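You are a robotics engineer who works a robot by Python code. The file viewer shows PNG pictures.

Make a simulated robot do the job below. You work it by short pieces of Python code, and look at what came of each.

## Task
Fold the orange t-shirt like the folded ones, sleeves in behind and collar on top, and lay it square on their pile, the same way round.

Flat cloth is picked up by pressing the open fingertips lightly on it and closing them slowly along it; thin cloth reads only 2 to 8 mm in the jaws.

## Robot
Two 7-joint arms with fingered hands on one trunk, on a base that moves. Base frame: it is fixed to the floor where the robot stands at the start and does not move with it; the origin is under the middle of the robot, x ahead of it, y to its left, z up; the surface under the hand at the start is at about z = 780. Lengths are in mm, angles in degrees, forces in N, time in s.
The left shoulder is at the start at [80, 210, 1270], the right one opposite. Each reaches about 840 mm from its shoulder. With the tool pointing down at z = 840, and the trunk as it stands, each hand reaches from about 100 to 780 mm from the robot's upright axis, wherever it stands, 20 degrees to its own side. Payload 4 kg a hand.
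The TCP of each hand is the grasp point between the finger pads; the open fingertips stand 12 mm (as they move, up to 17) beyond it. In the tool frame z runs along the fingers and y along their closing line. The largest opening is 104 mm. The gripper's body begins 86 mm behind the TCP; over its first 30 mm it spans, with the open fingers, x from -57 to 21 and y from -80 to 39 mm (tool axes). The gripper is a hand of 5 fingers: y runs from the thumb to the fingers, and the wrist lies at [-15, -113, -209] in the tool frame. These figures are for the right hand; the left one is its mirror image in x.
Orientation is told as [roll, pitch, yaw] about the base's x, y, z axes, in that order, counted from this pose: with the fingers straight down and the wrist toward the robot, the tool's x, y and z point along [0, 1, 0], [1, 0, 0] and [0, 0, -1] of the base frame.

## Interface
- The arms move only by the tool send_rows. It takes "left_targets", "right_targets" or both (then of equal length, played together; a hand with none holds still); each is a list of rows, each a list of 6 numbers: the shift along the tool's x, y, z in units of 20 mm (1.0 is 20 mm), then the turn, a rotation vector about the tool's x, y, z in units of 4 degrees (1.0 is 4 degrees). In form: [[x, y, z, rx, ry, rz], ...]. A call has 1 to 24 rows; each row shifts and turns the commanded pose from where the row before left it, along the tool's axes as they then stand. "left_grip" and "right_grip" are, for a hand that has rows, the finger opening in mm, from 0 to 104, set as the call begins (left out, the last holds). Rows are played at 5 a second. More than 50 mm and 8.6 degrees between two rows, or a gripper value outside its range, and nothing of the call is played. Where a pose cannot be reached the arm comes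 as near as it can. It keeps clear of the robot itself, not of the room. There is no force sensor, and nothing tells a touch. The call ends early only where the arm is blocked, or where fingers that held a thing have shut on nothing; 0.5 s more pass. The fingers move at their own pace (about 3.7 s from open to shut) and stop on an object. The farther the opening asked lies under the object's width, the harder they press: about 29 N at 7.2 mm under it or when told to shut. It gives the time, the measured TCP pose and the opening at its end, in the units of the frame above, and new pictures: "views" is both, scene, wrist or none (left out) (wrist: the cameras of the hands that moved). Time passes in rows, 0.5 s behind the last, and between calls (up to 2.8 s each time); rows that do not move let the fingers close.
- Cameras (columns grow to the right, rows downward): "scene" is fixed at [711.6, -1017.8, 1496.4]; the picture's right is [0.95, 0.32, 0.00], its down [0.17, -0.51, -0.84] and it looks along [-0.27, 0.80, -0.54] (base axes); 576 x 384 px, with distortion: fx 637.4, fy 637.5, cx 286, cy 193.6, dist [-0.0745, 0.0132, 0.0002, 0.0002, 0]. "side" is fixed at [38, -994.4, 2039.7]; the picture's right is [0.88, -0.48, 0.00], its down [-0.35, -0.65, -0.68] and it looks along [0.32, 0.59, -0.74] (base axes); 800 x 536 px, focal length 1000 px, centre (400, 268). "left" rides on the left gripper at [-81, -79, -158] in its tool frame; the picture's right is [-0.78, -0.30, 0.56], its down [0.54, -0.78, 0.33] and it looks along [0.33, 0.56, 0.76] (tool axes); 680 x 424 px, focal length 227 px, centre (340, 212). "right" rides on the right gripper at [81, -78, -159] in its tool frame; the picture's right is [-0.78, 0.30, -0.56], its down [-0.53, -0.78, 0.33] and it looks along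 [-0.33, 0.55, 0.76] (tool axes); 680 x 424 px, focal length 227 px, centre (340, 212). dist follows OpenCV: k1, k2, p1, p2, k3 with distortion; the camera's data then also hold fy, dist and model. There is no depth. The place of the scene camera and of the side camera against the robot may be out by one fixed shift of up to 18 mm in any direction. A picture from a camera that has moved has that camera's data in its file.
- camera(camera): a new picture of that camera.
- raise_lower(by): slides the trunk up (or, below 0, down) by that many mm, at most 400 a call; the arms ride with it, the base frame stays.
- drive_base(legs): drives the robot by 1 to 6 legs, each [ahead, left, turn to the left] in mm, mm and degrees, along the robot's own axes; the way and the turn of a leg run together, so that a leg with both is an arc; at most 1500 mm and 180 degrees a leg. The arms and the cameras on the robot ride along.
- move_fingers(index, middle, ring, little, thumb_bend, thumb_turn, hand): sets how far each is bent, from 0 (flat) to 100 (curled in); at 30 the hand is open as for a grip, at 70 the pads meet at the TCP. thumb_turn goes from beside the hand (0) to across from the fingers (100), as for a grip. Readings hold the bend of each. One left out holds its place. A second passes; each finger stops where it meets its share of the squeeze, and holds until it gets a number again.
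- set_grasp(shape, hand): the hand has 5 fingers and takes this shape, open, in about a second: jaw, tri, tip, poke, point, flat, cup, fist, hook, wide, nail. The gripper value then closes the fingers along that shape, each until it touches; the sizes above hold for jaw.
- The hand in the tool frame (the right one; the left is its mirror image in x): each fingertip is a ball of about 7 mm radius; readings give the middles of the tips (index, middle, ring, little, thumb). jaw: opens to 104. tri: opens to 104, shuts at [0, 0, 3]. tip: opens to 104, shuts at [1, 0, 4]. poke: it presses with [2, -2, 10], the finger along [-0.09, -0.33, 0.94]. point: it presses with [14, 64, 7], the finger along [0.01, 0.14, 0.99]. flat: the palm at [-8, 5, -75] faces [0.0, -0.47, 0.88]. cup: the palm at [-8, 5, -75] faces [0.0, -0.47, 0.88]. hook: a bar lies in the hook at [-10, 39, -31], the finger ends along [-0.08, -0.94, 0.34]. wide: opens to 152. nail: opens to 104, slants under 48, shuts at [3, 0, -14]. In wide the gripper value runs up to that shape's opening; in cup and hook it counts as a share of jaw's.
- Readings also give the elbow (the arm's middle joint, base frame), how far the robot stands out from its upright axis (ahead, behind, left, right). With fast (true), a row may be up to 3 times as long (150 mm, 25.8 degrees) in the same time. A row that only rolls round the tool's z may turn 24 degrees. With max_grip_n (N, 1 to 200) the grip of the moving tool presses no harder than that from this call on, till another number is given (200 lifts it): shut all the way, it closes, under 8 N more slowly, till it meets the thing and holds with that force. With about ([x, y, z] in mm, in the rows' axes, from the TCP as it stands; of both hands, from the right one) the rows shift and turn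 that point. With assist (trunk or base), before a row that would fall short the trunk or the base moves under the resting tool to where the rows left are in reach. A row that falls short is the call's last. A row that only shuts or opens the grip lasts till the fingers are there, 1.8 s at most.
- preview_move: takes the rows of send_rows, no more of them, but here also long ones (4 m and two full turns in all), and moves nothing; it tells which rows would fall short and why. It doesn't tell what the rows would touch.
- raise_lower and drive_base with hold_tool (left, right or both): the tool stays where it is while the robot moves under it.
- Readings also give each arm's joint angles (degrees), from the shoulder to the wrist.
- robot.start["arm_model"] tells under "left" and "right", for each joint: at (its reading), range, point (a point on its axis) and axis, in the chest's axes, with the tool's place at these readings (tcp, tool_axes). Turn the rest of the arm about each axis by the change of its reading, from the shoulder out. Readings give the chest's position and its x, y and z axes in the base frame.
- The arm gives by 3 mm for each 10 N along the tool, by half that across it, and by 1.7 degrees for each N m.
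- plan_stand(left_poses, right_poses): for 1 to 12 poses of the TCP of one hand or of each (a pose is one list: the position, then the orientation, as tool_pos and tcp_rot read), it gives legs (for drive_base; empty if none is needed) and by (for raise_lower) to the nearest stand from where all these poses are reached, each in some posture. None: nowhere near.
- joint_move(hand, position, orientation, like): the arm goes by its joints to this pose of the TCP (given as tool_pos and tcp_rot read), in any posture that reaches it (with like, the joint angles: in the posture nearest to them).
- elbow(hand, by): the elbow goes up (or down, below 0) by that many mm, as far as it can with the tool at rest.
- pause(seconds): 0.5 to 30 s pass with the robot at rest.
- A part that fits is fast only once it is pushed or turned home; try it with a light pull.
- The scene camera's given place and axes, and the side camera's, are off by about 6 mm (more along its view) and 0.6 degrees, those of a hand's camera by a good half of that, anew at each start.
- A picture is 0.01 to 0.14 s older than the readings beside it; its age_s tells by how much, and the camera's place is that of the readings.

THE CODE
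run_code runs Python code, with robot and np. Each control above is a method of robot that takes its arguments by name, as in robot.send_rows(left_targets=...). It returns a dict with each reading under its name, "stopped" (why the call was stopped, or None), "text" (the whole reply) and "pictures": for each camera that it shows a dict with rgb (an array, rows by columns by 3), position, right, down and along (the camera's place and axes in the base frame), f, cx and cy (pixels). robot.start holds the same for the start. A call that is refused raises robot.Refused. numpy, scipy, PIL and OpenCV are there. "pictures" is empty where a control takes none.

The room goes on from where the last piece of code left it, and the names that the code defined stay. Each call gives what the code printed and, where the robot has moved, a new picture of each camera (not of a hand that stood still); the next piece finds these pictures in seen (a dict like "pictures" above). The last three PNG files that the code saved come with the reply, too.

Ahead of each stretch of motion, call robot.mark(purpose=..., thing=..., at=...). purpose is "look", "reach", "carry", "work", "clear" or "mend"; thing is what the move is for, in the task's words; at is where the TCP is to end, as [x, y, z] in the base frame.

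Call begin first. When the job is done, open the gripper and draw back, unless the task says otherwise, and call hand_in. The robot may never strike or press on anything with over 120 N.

Request:
begin()

```text
The code runs in /workdir/runs/start0.
t: 0.0
left_tool_pos: [552.4, -38.4, 1086.8]
left_tcp_rot: [0.1, 0.1, 0.0]
left_gripper_width: 103.7
left_shape: jaw
left_bend: [30.0, 30.0, 30.0, 30.0, 30.0, 97.0]
left_fingertips: [[-5.8, 57.2, 2.5], [11.0, 59.1, 4.0], [28.1, 60.0, 0.3], [43.1, 56.7, -19.6], [0.0, -59.0, 1.9]]
left_joint angles: [-42.2, 53.5, 13.9, 82.1, -29.2, -98.6, 16.5]
left_elbow: [247.0, 52.0, 1076.0]
right_tool_pos: [341.2, -353.4, 1019.5]
right_tcp_rot: [-0.2, 0.1, 0.4]
right_gripper_width: 103.7
right_shape: jaw
right_bend: [30.0, 30.0, 30.0, 30.0, 30.0, 97.0]
right_fingertips: [[5.5, 57.5, 3.1], [-11.1, 59.5, 4.5], [-27.6, 58.7, 0.1], [-42.6, 57.1, -19.3], [0.7, -59.5, 2.4]]
right_joint angles: [94.9, 22.6, -53.5, 129.9, 41.5, -104.6, -14.0]
right_elbow: [55.0, -313.0, 989.0]
trunk travel left (down, up): [-645.0, 195.0]
robot x, y, heading: [2.6, 0.5, 0.0]
stands out: [630.0, 270.0, 300.0, 420.0]
chest position: [2.5, -1.6, 1270.1]
chest axes: [[1.0, 0.0, -0.002], [0.0, 1.0, 0.0013], [0.002, -0.0013, 1.0]]
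at 0 s; pictures: scene, right, left, side
```

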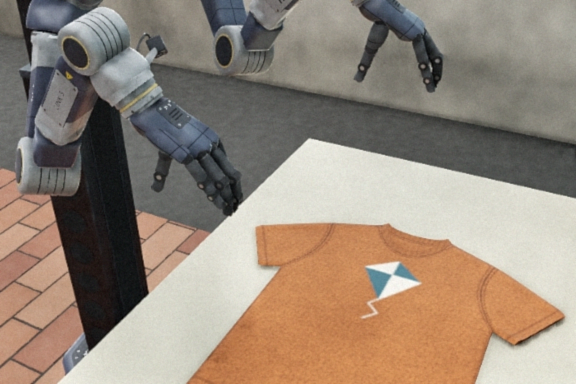

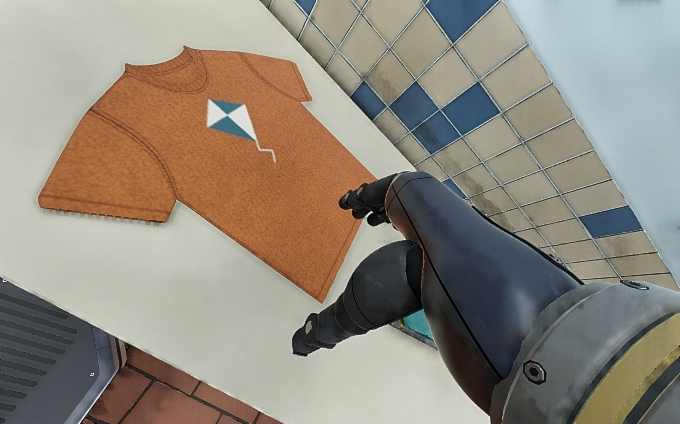

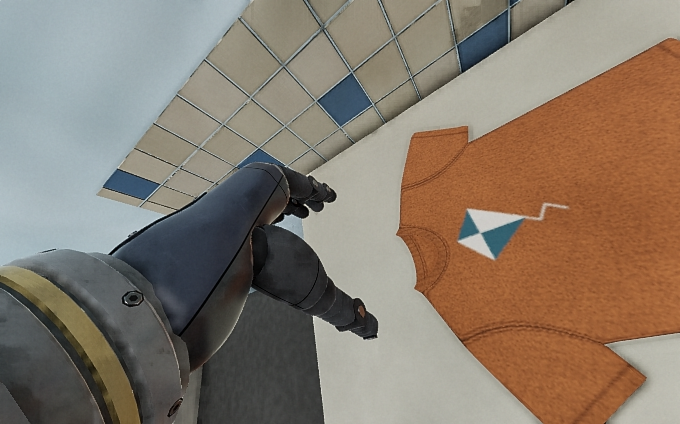

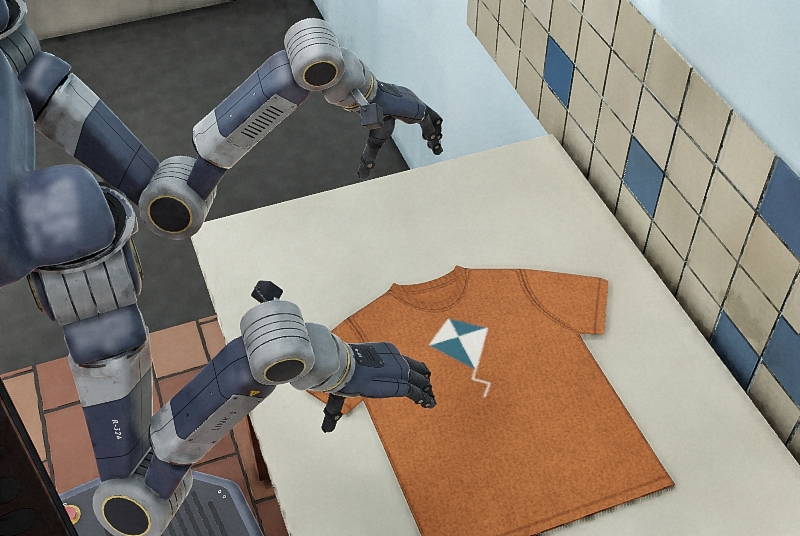

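```python
import numpy as np, cv2, json, os
from PIL import Image
print(robot.start.keys())
for k,v in robot.start['pictures'].items():
    print(k,{a:(b if a!='rgb' else b.shape) for a,b in v.items()})
print(robot.start['arm_model'])
print(os.listdir('.'))
P0=robot.start['pictures']
im=Image.fromarray(P0['right']['rgb']).resize((1360*1,848),Image.LANCZOS); im.save('r0.png')
```

```text
dict_keys(['stopped', 'text', 't', 'left_tool_pos', 'left_tcp_rot', 'left_gripper_width', 'left_shape', 'left_bend', 'left_fingertips', 'left_joint angles', 'left_elbow', 'right_tool_pos', 'right_tcp_rot', 'right_gripper_width', 'right_shape', 'right_bend', 'right_fingertips', 'right_joint angles', 'right_elbow', 'trunk travel left (down, up)', 'robot x, y, heading', 'stands out', 'chest position', 'chest axes', 'pictures', 'arm_model'])
scene {'position': array([  711.6, -1017.8,  1496.4]), 'right': array([0.9475, 0.3197, 0.    ]), 'down': array([ 0.1718, -0.5091, -0.8434]), 'along': array([-0.2696,  0.7991, -0.5373]), 'f': 637.4, 'cx': 286.0, 'cy': 193.6, 'fy': 637.5, 'dist': array([-0.0745,  0.0132,  0.0002,  0.0002,  0.    ]), 'model': 'radial', 'age_s': 0.123, 'rgb': (384, 576, 3)}
right {'position': array([ 263.2, -271.8, 1177.6]), 'right': array([ 0.3037, -0.7719,  0.5586]), 'down': array([-0.7733, -0.5421, -0.3288]), 'along': array([ 0.5567, -0.332 , -0.7614]), 'f': 227.0, 'cx': 340.0, 'cy': 212.0, 'age_s': 0.119, 'rgb': (424, 680, 3)}
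left {'position': array([ 474.6, -120.6, 1246.3]), 'right': array([-0.2957, -0.7751, -0.5583]), 'down': array([-0.7776,  0.5349, -0.3307]), 'along': array([ 0.555 ,  0.3363, -0.7609]), 'f': 227.0, 'cx': 340.0, 'cy': 212.0, 'age_s': 0.131, 'rgb': (424, 680, 3)}
side {'position': array([  38. , -994.4, 2039.7]), 'right': array([ 0.8774, -0.4798,  0.    ]), 'down': array([-0.3538, -0.6469, -0.6755]), 'along': array([ 0.3241,  0.5927, -0.7374]), 'f': 1000.2, 'cx': 400.0, 'cy': 268.0, 'age_s': 0.133, 'rgb': (536, 800, 3)}
{'left': {'at': [-42.17, 53.47, 13.94, 82.11, -29.23, -98.61, 16.49], 'range': [[-107.0, 107.0], [-66.0, 124.0], [-147.0, 147.0], [2.0, 147.0], [-164.0, 164.0], [-115.0, 115.0], [-172.0, 172.0]], 'point': [[77.3, 211.7, 70.0], [77.5, 211.7, 0.0], [131.2, 163.0, -53.4], [244.7, 53.8, -193.7], [298.3, 37.0, -113.3], [433.9, -20.2, 28.0], [476.2, -20.3, -27.8]], 'axis': [[-0.002, 0.0013, 1.0], [-0.6713, -0.7412, -0.0004], [-0.5967, 0.5402, 0.5934], [-0.5457, -0.8154, 0.1935], [-0.6647, 0.2805, -0.6925], [-0.227, -0.9589, -0.1705], [-0.6043, 0.0014, 0.7968]], 'slides': [False, False, False, False, False, False, False], 'tcp': [548.0, -35.6, -180.9], 'tool_axes': [[0.0009, 1.0, -0.0011], [1.0, -0.0009, 0.0031], [0.0031, -0.0011, -1.0]]}, 'right': {'at': [94.87, 22.59, -53.51, 129.9, 41.47, -104.63, -14.02], 'range': [[-107.0, 107.0], [-66.0, 124.0], [-147.0, 147.0], [2.0, 147.0], [-164.0, 164.0], [-115.0, 115.0], [-172.0, 172.0]], 'point': [[77.3, -208.3, 70.5], [77.5, -208.3, 0.5], [74.7, -242.9, -82.5], [53.1, -311.2, -280.9], [101.4, -319.1, -195.9], [223.4, -365.1, -39.0], [265.6, -365.2, -94.9]], 'axis': [[0.002, -0.0013, -1.0], [-0.9964, 0.0849, -0.0021], [-0.0308, -0.3839, -0.9228], [-0.6562, -0.6887, 0.3084], [0.5982, -0.2255, 0.769], [-0.187, -0.9724, -0.1397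], [0.603, -0.0014, -0.7978]], 'slides': [False, False, False, False, False, False, False], 'tcp': [337.1, -350.7, -248.2], 'tool_axes': [[-0.0064, 1.0, -0.0066], [1.0, 0.0064, 0.0014], [0.0015, -0.0066, -1.0]]}}
['now.json', '.link', '.new', '.mark', '.shown', 'printed.txt', 'pics']
at 0 s; pictures: r0.png
```

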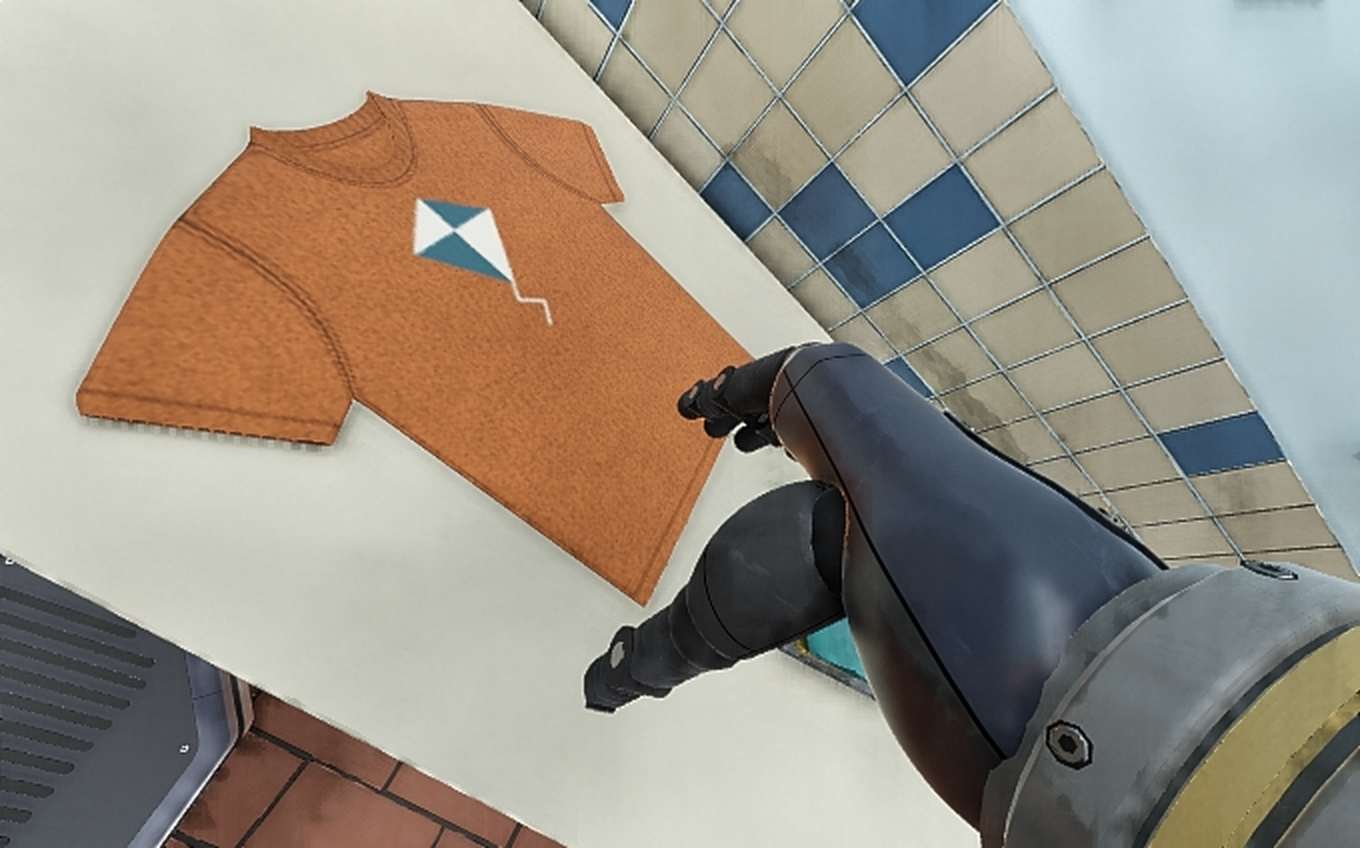

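```python
from scipy.spatial.transform import Rotation as Rot
def proj(c,P):
    P=np.asarray(P,float); d=P-c['position']
    x=d@c['right'];y=d@c['down'];z=d@c['along']
    z=np.where(z>1,z,np.nan)
    a=x/z;b=y/z
    if 'dist' in c:
        k1,k2,p1,p2,k3=c['dist'];r2=a*a+b*b
        g=1+k1*r2+k2*r2*r2+k3*r2**3
        a,b=a*g+2*p1*a*b+p2*(r2+2*a*a), b*g+p1*(r2+2*b*b)+2*p2*a*b
    return np.stack([c['cx']+c['f']*a,c['cy']+c.get('fy',c['f'])*b],-1)
def ray(c,u,v):
    a=(u-c['cx'])/c['f'];b=(v-c['cy'])/c.get('fy',c['f'])
    if 'dist' in c:
        K=np.array([[c['f'],0,c['cx']],[0,c['fy'],c['cy']],[0,0,1]])
        a,b=cv2.undistortPoints(np.array([[[u,v]]],float),K,np.array(c['dist']))[0,0]
    d=a*c['right']+b*c['down']+c['along'];return d/np.linalg.norm(d)
def onz(c,u,v,z=780):
    d=ray(c,u,v);return c['position']+d*(z-c['position'][2])/d[2]
def tri(obs):
    A=np.zeros((3,3));b=np.zeros(3)
    for c,u,v in obs:
        d=ray(c,u,v);M=np.eye(3)-np.outer(d,d);A+=M;b+=M@c['position']
    p=np.linalg.solve(A,b)
    return p,[round(float(np.linalg.norm(np.cross(p-c['position'],ray(c,u,v)))),1) for c,u,v in obs]
def ortho(c,z=780,xr=(150,1050),yr=(-1200,300),s=1.0,grid=100):
    # picture: up = +x, left = +y
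    xs=np.arange(xr[1],xr[0],-1/s);ys=np.arange(yr[1],yr[0],-1/s)
    X,Y=np.meshgrid(xs,ys,indexing='ij')
    uv=proj(c,np.stack([X,Y,np.full_like(X,z)],-1))
    uv=np.nan_to_num(uv,nan=-10).astype(np.float32)
    o=cv2.remap(np.ascontiguousarray(c['rgb']),uv[...,0],uv[...,1],cv2.INTER_CUBIC)
    if grid:
        for x in range(int(np.ceil(xr[0]/grid)*grid),xr[1],grid):
            r=int((xr[1]-x)*s);o[r:r+1]=(o[r:r+1]*0.6).astype(np.uint8);cv2.putText(o,str(x),(2,r-2),0,0.4,(255,0,0),1)
        for y in range(int(np.ceil(yr[0]/grid)*grid),yr[1],grid):
            q=int((yr[1]-y)*s);o[:,q:q+1]=(o[:,q:q+1]*0.6).astype(np.uint8);cv2.putText(o,str(y),(q+2,12),0,0.4,(255,0,0),1)
    return o
def save(a,n): Image.fromarray(a).save(n)
for k in ['side','right','left']:
    save(ortho(P0[k],s=0.9),'o_%s.png'%k)
pts={'collarL(near)':{'scene':(389,223),'side':(393,284),'right':(125.5,63.5),'left':(415,289)},
'collar far':{'scene':(448,239),'side':(458,265),'right':(184.5,46),'left':(396,235)},
'kite bottom':{'scene':(378,298),'side':(475,370),'right':(256,140),'left':(525,217)},
'kite top':{'scene':(399,262),'side':(449,319),'right':(208,99.5),'left':(458,241)},
'far armpit':{'scene':(492,334),'side':(581,334),'right':(301,102),'left':(468,141)},
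'near armpit':{'scene':(279,267),'right':(177,199),'left':(604,344)},
'far hem':{'side':(675,486),'left':(672,38)},
}
for n,o in pts.items():
    print(n,tri([(P0[k],*uv) for k,uv in o.items()]),{k:onz(P0[k],*uv).round() for k,uv in o.items()})
```

```text
collarL(near) (array([566.19387184,   6.06340245, 771.52143534]), [14.4, 6.6, 11.6, 9.9]) {'scene': array([577.,  11., 780.]), 'side': array([564.,  -8., 780.]), 'right': array([550.,   7., 780.]), 'left': array([560.,  -5., 780.])}
collar far (array([685.297101  ,  -9.7764313 , 770.45223715]), [12.9, 5.9, 10.6, 9.6]) {'scene': array([693.,  -6., 780.]), 'side': array([682., -23., 780.]), 'right': array([665., -11., 780.]), 'left': array([676., -21., 780.])}
kite bottom (array([ 592.06042063, -220.23789662,  777.77321207]), [12.7, 5.3, 10.4, 9.7]) {'scene': array([ 601., -210.,  780.]), 'side': array([ 591., -228.,  780.]), 'right': array([ 581., -214.,  780.]), 'left': array([ 588., -229.,  780.])}
kite top (array([ 608.3823862 , -109.98286332,  774.08742052]), [12.3, 5.1, 12.4, 10.4]) {'scene': array([ 617., -104.,  780.]), 'side': array([ 608., -119.,  780.]), 'right': array([ 592., -106.,  780.]), 'left': array([ 603., -120.,  780.])}
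far armpit (array([ 782.32919175, -241.58621739,  774.44067674]), [9.7, 2.9, 9.8, 9.1]) {'scene': array([ 789., -237.,  780.]), 'side': array([ 778., -248.,  780.]), 'right': array([ 764., -236.,  780.]), 'left': array([ 777., -249.,  780.])}
near armpit (array([ 406.30516008, -186.72707189,  777.0938292 ]), [11.2, 9.5, 8.4]) {'scene': array([ 418., -186.,  780.]), 'right': array([ 396., -184.,  780.]), 'left': array([ 404., -195.,  780.])}
far hem (array([ 727.23866683, -541.55307488,  785.86216866]), [2.4, 2.4]) {'side': array([ 733., -539.,  780.]), 'left': array([ 728., -546.,  780.])}
at 0 s; pictures: o_side.png, o_right.png, o_left.png
```

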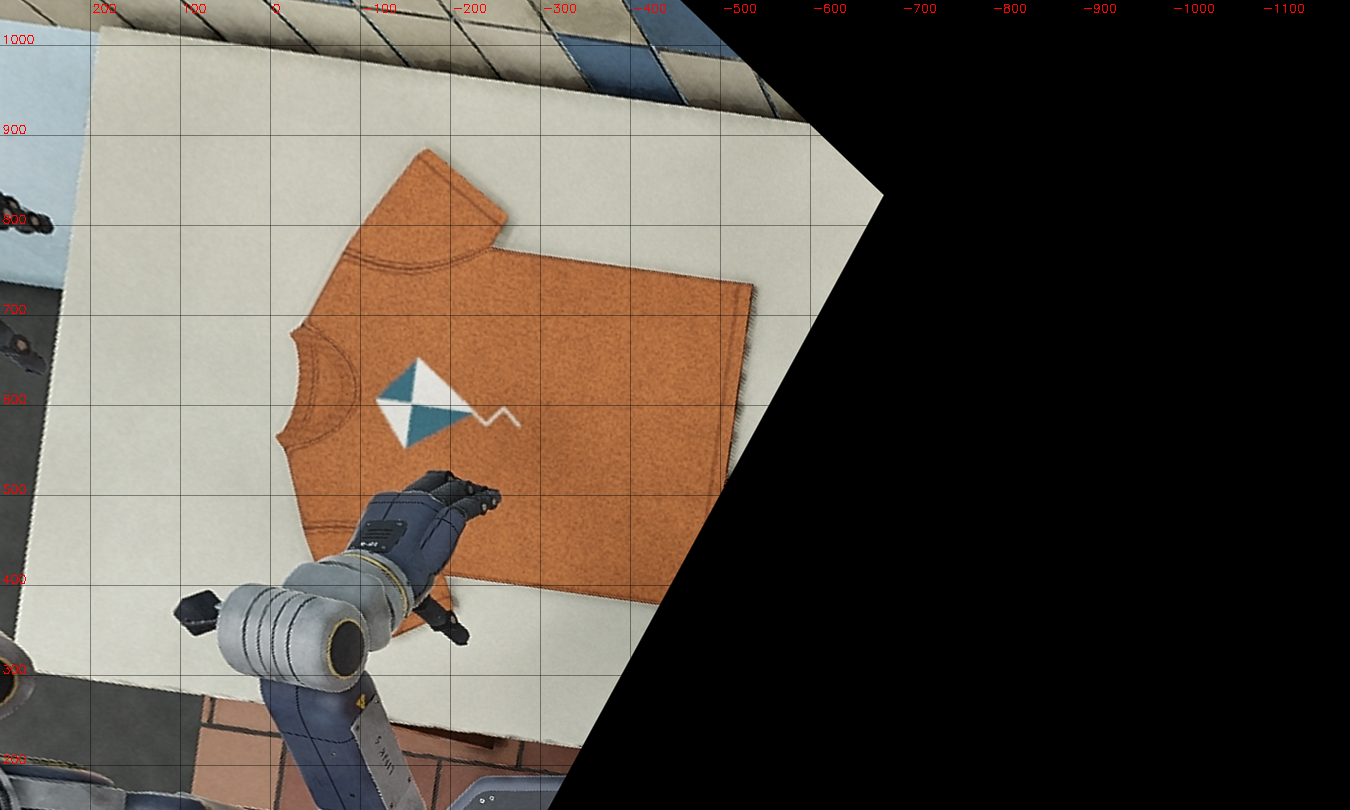

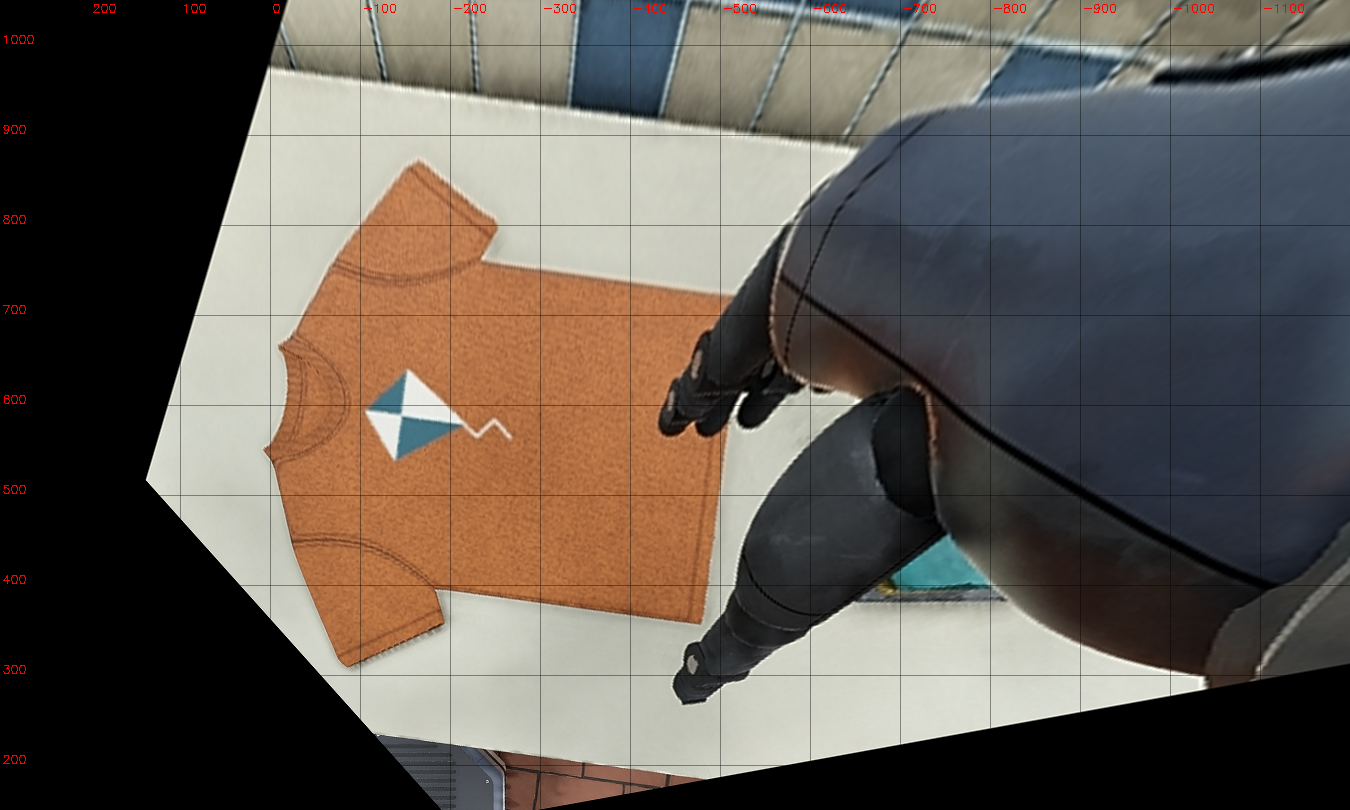

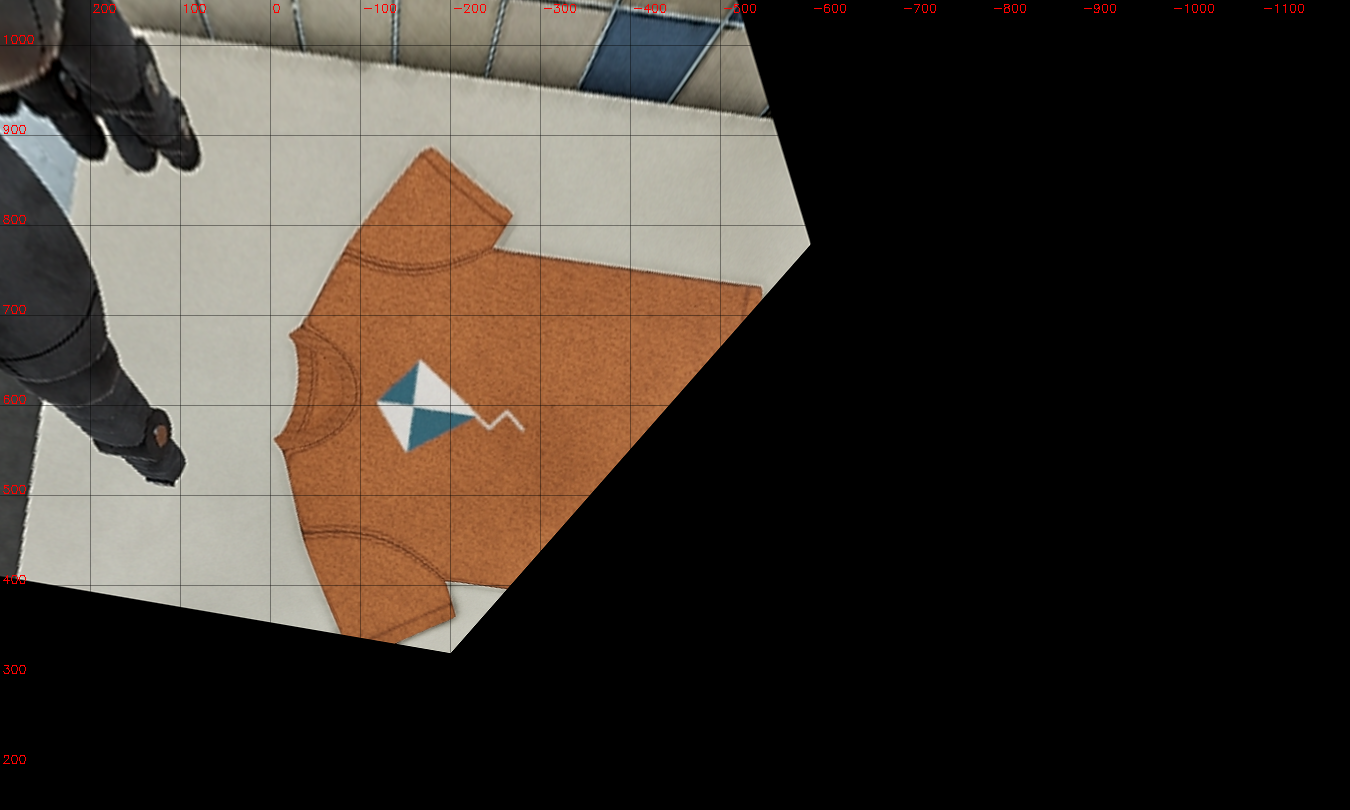

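```python
def crop(c,box,s,n):
    im=Image.fromarray(c['rgb']).crop(box);im=im.resize((int(im.width*s),int(im.height*s)),Image.LANCZOS);im.save(n)
crop(P0['side'],(0,280,400,536),3,'a.png')
crop(P0['scene'],(0,0,576,384),2.2,'b.png')
save(ortho(P0['right'],z=200,xr=(-300,700),yr=(-900,300),s=0.8),'c.png')
print(robot.start['text'])
print(open('now.json').read()[:1500])
```

```text
t: 0.0
left_tool_pos: [552.4, -38.4, 1086.8]
left_tcp_rot: [0.1, 0.1, 0.0]
left_gripper_width: 103.7
left_shape: jaw
left_bend: [30.0, 30.0, 30.0, 30.0, 30.0, 97.0]
left_fingertips: [[-5.8, 57.2, 2.5], [11.0, 59.1, 4.0], [28.1, 60.0, 0.3], [43.1, 56.7, -19.6], [0.0, -59.0, 1.9]]
left_joint angles: [-42.2, 53.5, 13.9, 82.1, -29.2, -98.6, 16.5]
left_elbow: [247.0, 52.0, 1076.0]
right_tool_pos: [341.2, -353.4, 1019.5]
right_tcp_rot: [-0.2, 0.1, 0.4]
right_gripper_width: 103.7
right_shape: jaw
right_bend: [30.0, 30.0, 30.0, 30.0, 30.0, 97.0]
right_fingertips: [[5.5, 57.5, 3.1], [-11.1, 59.5, 4.5], [-27.6, 58.7, 0.1], [-42.6, 57.1, -19.3], [0.7, -59.5, 2.4]]
right_joint angles: [94.9, 22.6, -53.5, 129.9, 41.5, -104.6, -14.0]
right_elbow: [55.0, -313.0, 989.0]
trunk travel left (down, up): [-645.0, 195.0]
robot x, y, heading: [2.6, 0.5, 0.0]
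stands out: [630.0, 270.0, 300.0, 420.0]
chest position: [2.5, -1.6, 1270.1]
chest axes: [[1.0, 0.0, -0.002], [0.0, 1.0, 0.0013], [0.002, -0.0013, 1.0]]
{"scene": "pics/001_scene", "right": "pics/001_right", "left": "pics/001_left", "side": "pics/001_side"}
at 0 s; pictures: a.png, b.png, c.png
```

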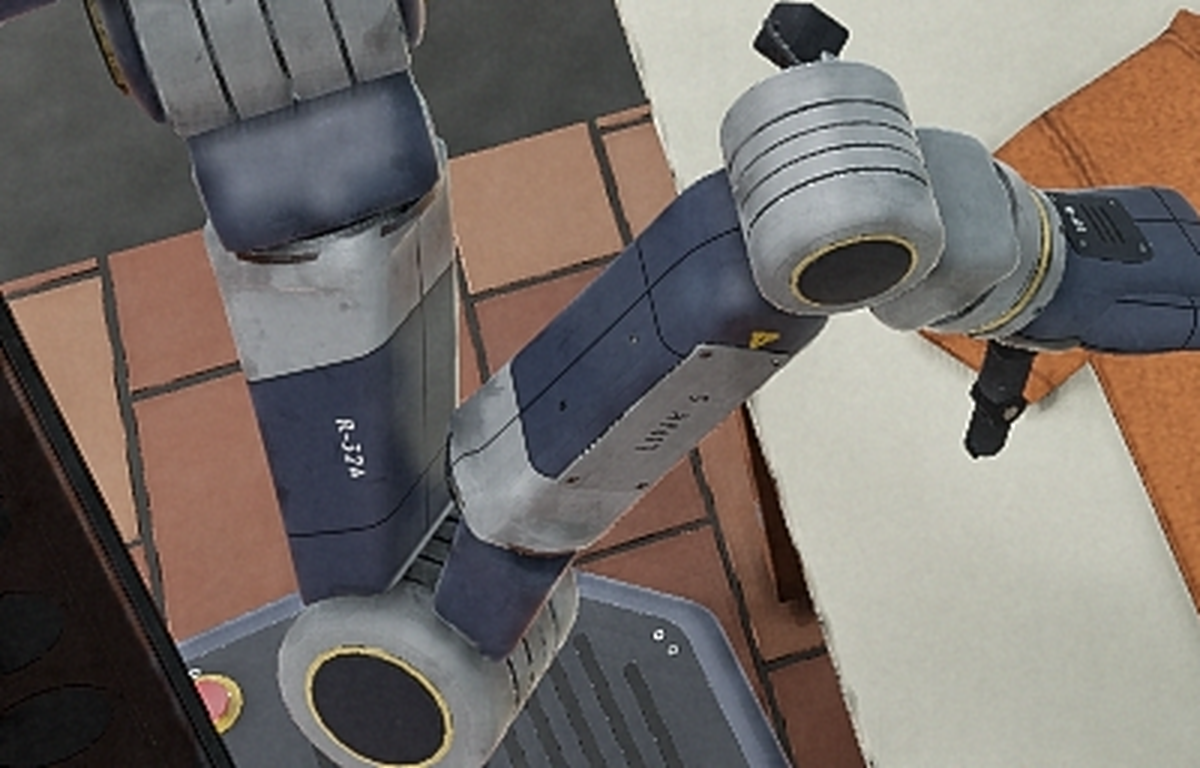

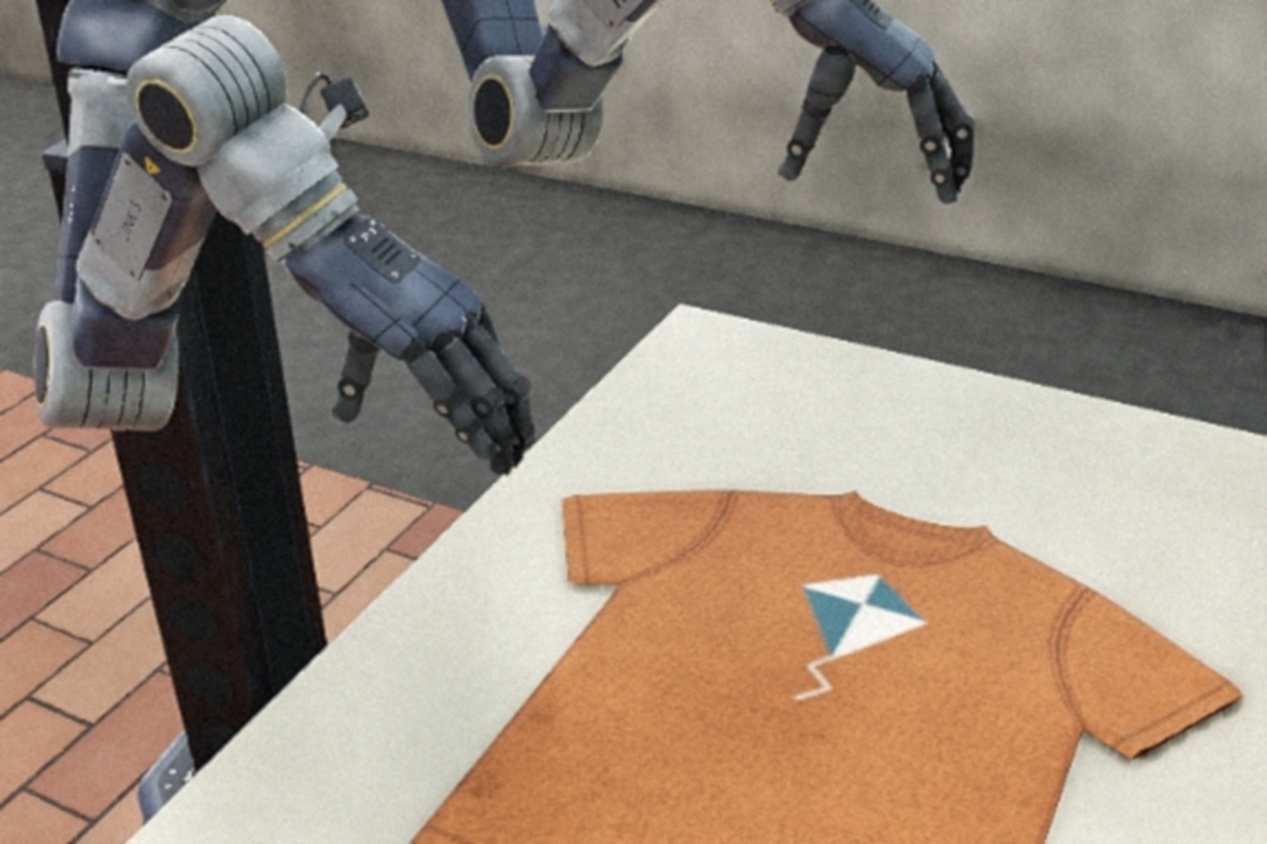

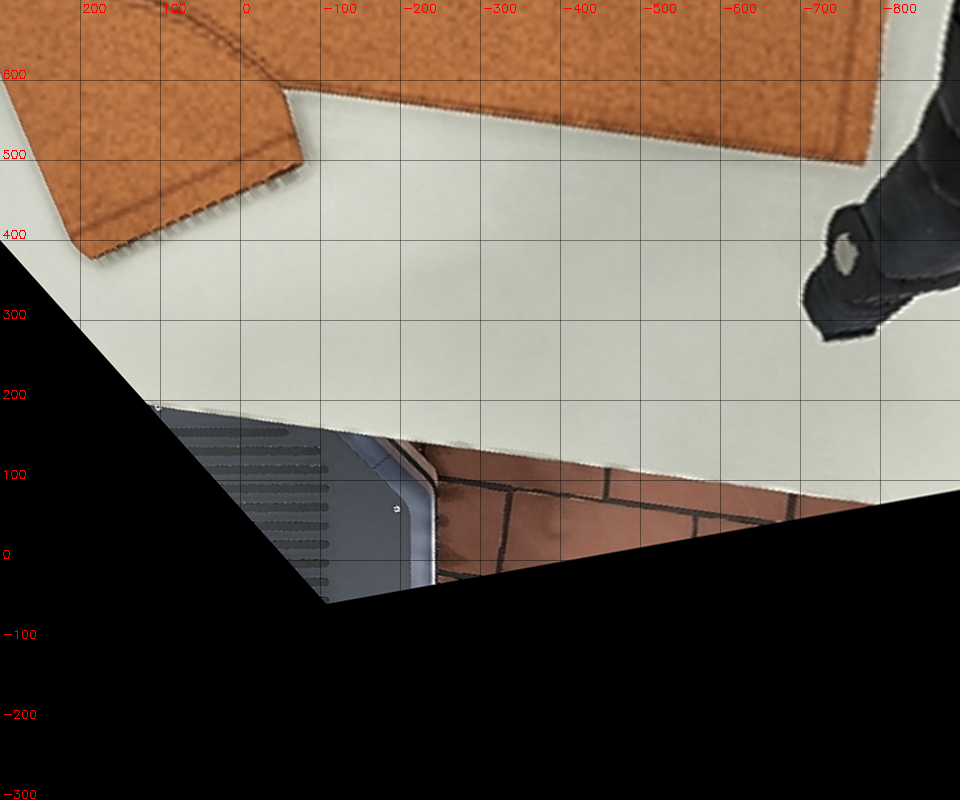

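```python
print('leg bottom',onz(P0['side'],266,480,0), 'base corner',onz(P0['side'],237,481,200),onz(P0['side'],190,470,200))
for z in (600,800,1000):
    print(z,'side col edge',[onz(P0['side'],*p,z).round() for p in [(0,385),(75,536)]],'scene col',[onz(P0['scene'],*p,z).round() for p in [(122,115),(148,295),(52,200),(86,345)]])
for k,ps in {'side':[(191,238),(282,535),(549,134),(799,468),(204,222)],'left':[(323,423),(315,330),(567,5),(340,160)],'scene':[(309,139),(60,380),(575,197)]}.items():
    print(k,[onz(P0[k],*p).round() for p in ps])
R0=np.array([[0,1,0],[1,0,0],[0,0,-1.]]).T
def Rof(rpy): return Rot.from_euler('xyz',rpy,degrees=True).as_matrix()@R0
def rpyof(R): return Rot.from_matrix(R@R0.T).as_euler('xyz',degrees=True)
AM=robot.start['arm_model']
def fk(h,q):
    m=AM[h];R=np.eye(3);t=np.zeros(3);pts=[]
    for i in range(7):
        p=np.array(m['point'][i]);a=np.array(m['axis'][i]);a=a/np.linalg.norm(a)
        pts.append(R@p+t)
        Ri=Rot.from_rotvec(a*np.radians(q[i]-m['at'][i])).as_matrix()
        t=t+R@(p-Ri@p);R=R@Ri
    return R@np.array(m['tcp'])+t,R@np.array(m['tool_axes']).T,pts
for h in AM:
    p=np.array(AM[h]['point']);print(h,np.linalg.norm(p[3]-p[1]),np.linalg.norm(p[5]-p[3]),np.linalg.norm(p[5]-AM[h]['tcp']))
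import inspect
print([m for m in dir(robot) if not m.startswith('_')])
```

```text
leg bottom [342.73824357 209.77423377   0.        ] base corner [258.80103156 118.55944766 200.        ] [182.06774693 190.4672446  200.        ]
600 side col edge [array([-82., 256., 600.]), array([-49., -93., 600.])] scene col [array([-399.,  597.,  600.]), array([ 114., -153.,  600.]), array([-305.,   91.,  600.]), array([  71., -321.,  600.])]
800 side col edge [array([-66.,  82., 800.]), array([ -37., -218.,  800.])] scene col [array([-152.,  237.,  800.]), array([ 247., -346.,  800.]), array([ -79., -156.,  800.]), array([ 214., -476.,  800.])]
1000 side col edge [array([ -49.,  -92., 1000.]), array([ -25., -343., 1000.])] scene col [array([  96., -123., 1000.]), array([ 380., -539., 1000.]), array([ 148., -404., 1000.]), array([ 357., -632., 1000.])]
side [array([304., 257., 780.]), array([ 211., -340.,  780.]), array([1016.,  189.,  780.]), array([ 909., -602.,  780.]), array([338., 283., 780.])]
left [array([408., 284., 780.]), array([573., 254., 780.]), array([ 918., -545.,  780.]), array([974.,  25., 780.])]
scene [array([326., 298., 780.]), array([ 202., -533.,  780.]), array([933., 230., 780.])]
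left 300.67913130112635 300.705054829479 238.52710537798427
right 300.6155850916582 300.70402391720665 238.53655904284358
['Refused', 'start']
at 0 s; pictures: none, as the robot has not moved
```

```python
def omask(rgb):
    h=cv2.cvtColor(np.ascontiguousarray(rgb),cv2.COLOR_RGB2HSV)
    m=((h[...,0]>=7)&(h[...,0]<=20)&(h[...,1]>105)&(h[...,2]>70)).astype(np.uint8)
    return m
def outline(c,z=782,eps=4,xr=(250,950),yr=(-620,100)):
    o=ortho(c,z=z,xr=xr,yr=yr,s=1,grid=0)
    m=cv2.morphologyEx(omask(o),cv2.MORPH_CLOSE,np.ones((5,5),np.uint8))
    cs,_=cv2.findContours(m,cv2.RETR_EXTERNAL,cv2.CHAIN_APPROX_NONE)
    cc=max(cs,key=cv2.contourArea)
    a=cv2.approxPolyDP(cc,eps,True)[:,0]
    return np.stack([xr[1]-a[:,1],yr[1]-a[:,0]],1)
TH=np.radians(-8.3)
def uv(p): 
    p=np.asarray(p,float);return np.stack([p[...,0]*np.cos(TH)+p[...,1]*np.sin(TH),-p[...,0]*np.sin(TH)+p[...,1]*np.cos(TH)],-1)
for k in P0:
    print(k,uv(outline(P0[k])).round().astype(int).tolist())
```

```text
scene [[909, -25], [806, 35], [701, 75], [686, 88], [664, 76], [623, 71], [590, 75], [569, 86], [557, 73], [459, 34], [353, -29], [348, -41], [403, -132], [444, -125], [445, -419], [812, -234], [813, -123], [820, -120], [853, -129], [908, -43]]
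right [[873, -28], [779, 28], [676, 68], [658, 84], [633, 71], [599, 67], [566, 71], [542, 84], [524, 69], [433, 34], [326, -30], [320, -43], [380, -138], [419, -126], [423, -419], [645, -416], [629, -403], [627, -393], [642, -379], [627, -367], [622, -354], [630, -344], [641, -342], [682, -351], [703, -369], [729, -372], [744, -386], [782, -400], [782, -125], [789, -121], [821, -134], [830, -129], [879, -43]]
left [[800, -432], [800, -136], [806, -133], [841, -147], [897, -56], [893, -39], [800, 18], [697, 58], [673, 76], [660, 66], [619, 58], [591, 60], [555, 75], [533, 59], [436, 20], [355, -28], [354, -91], [393, -150], [429, -135], [431, -202], [786, -434]]
side [[896, -42], [801, 16], [692, 58], [675, 73], [657, 62], [620, 56], [586, 59], [558, 72], [538, 56], [432, 12], [446, -19], [513, -43], [521, -74], [547, -101], [551, -119], [541, -137], [537, -177], [527, -183], [516, -178], [498, -149], [456, -139], [432, -124], [412, -120], [396, -140], [396, -147], [435, -136], [438, -374], [583, -427], [802, -426], [801, -138], [808, -134], [840, -144], [895, -55]]
at 0 s; pictures: none, as the robot has not moved
```

```python
U=np.array([np.cos(TH),np.sin(TH),0]);V=np.array([-np.sin(TH),np.cos(TH),0]);Z=np.array([0,0,1.])
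def B(u,v,z): return U*u+V*v+Z*z
def UVZ(p): p=np.asarray(p,float);return np.array([p@U,p@V,p[2]])
robot.mark(purpose='reach',thing='orange t-shirt',at=B(429,-534,1020).round().tolist())
r=robot.drive_base(legs=[[74,-187,-8.3]])
print(r['text'])
last=r
```

```text
t: 2.2
left_tool_pos: [602.0, -308.1, 1086.7]
left_tcp_rot: [0.2, 0.1, -8.1]
left_gripper_width: 103.7
left_shape: jaw
left_bend: [30.0, 30.0, 30.0, 30.0, 30.0, 97.0]
left_fingertips: [[-5.8, 57.2, 2.5], [11.0, 59.1, 4.0], [28.1, 60.0, 0.3], [43.1, 56.7, -19.6], [0.0, -59.0, 1.9]]
left_joint angles: [-42.2, 53.5, 13.9, 82.1, -29.3, -98.7, 16.5]
left_elbow: [312.0, -175.0, 1076.0]
right_tool_pos: [348.9, -590.3, 1019.6]
right_tcp_rot: [-0.2, 0.2, -7.7]
right_gripper_width: 103.7
right_shape: jaw
right_bend: [30.0, 30.0, 30.0, 30.0, 30.0, 97.0]
right_fingertips: [[5.5, 57.5, 3.1], [-11.1, 59.5, 4.5], [-27.6, 58.7, 0.1], [-42.6, 57.1, -19.3], [0.7, -59.5, 2.4]]
right_joint angles: [94.8, 22.8, -53.4, 129.9, 41.6, -104.7, -13.8]
right_elbow: [71.0, -510.0, 989.0]
trunk travel left (down, up): [-645.0, 195.0]
robot x, y, heading: [60.0, -191.4, -8.2]
stands out: [630.0, 270.0, 300.0, 420.0]
chest position: [63.2, -194.6, 1270.1]
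chest axes: [[0.9901, -0.1404, -0.0022], [0.1404, 0.9901, 0.0018], [0.0019, -0.0021, 1.0]]
at 2 s; pictures: scene, right, left, side
```

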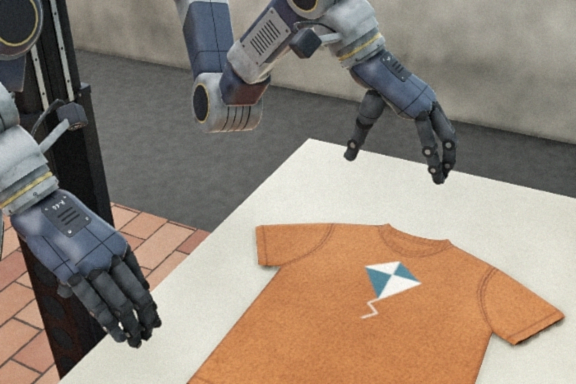

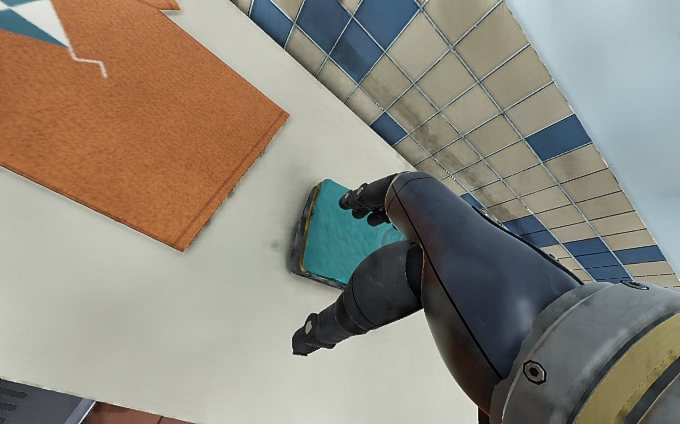

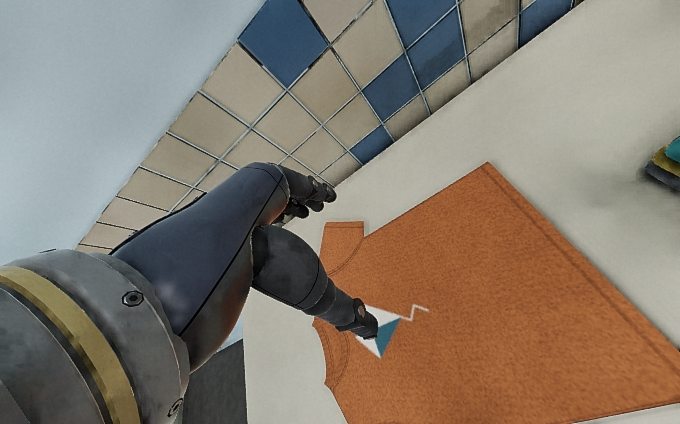

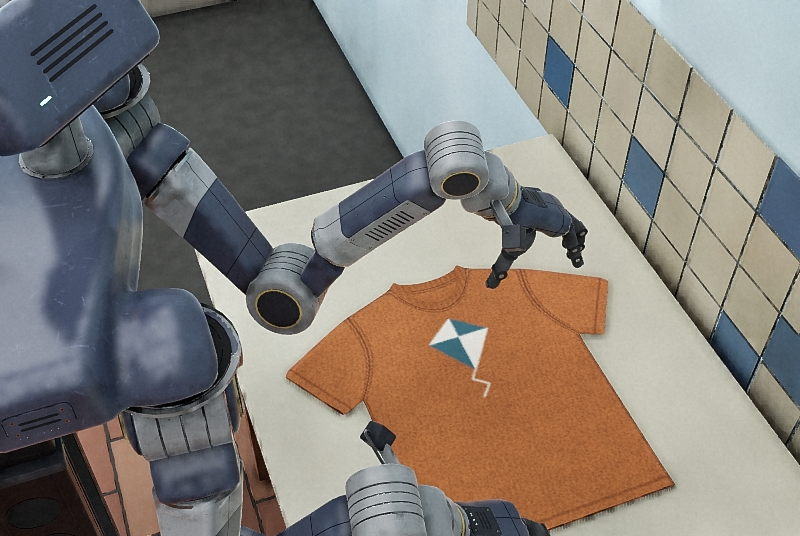

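```python
P1=dict(seen)
def orthoUV(c,z=780,ur=(250,1000),vr=(-1000,150),s=1.0,grid=50):
    us=np.arange(ur[1],ur[0],-1/s);vs=np.arange(vr[1],vr[0],-1/s)
    A,Bv=np.meshgrid(us,vs,indexing='ij')
    Pw=A[...,None]*U+Bv[...,None]*V+Z*z
    q=np.nan_to_num(proj(c,Pw),nan=-10).astype(np.float32)
    o=cv2.remap(np.ascontiguousarray(c['rgb']),q[...,0],q[...,1],cv2.INTER_CUBIC)
    if grid:
        for x in range(int(np.ceil(ur[0]/grid)*grid),ur[1],grid):
            r=min(int(round((ur[1]-x)*s)),o.shape[0]-1);o[r:r+1]=(o[r:r+1]*0.75).astype(np.uint8);cv2.putText(o,str(x),(2,r-2),0,0.4,(255,0,0),1)
        for y in range(int(np.ceil(vr[0]/grid)*grid),vr[1],grid):
            q=min(int(round((vr[1]-y)*s)),o.shape[1]-1);o[:,q:q+1]=(o[:,q:q+1]*0.75).astype(np.uint8);cv2.putText(o,str(y),(q+2,12),0,0.4,(255,0,0),1)
    return o
crop(P1['right'],(260,150,440,310),6,'a.png')
save(orthoUV(P1['right'],z=820,ur=(350,850),vr=(-950,-350),s=2),'b.png')
crop(P1['left'],(600,110,680,220),6,'c.png')
```

```text
at 2 s; pictures: a.png, b.png, c.png
```

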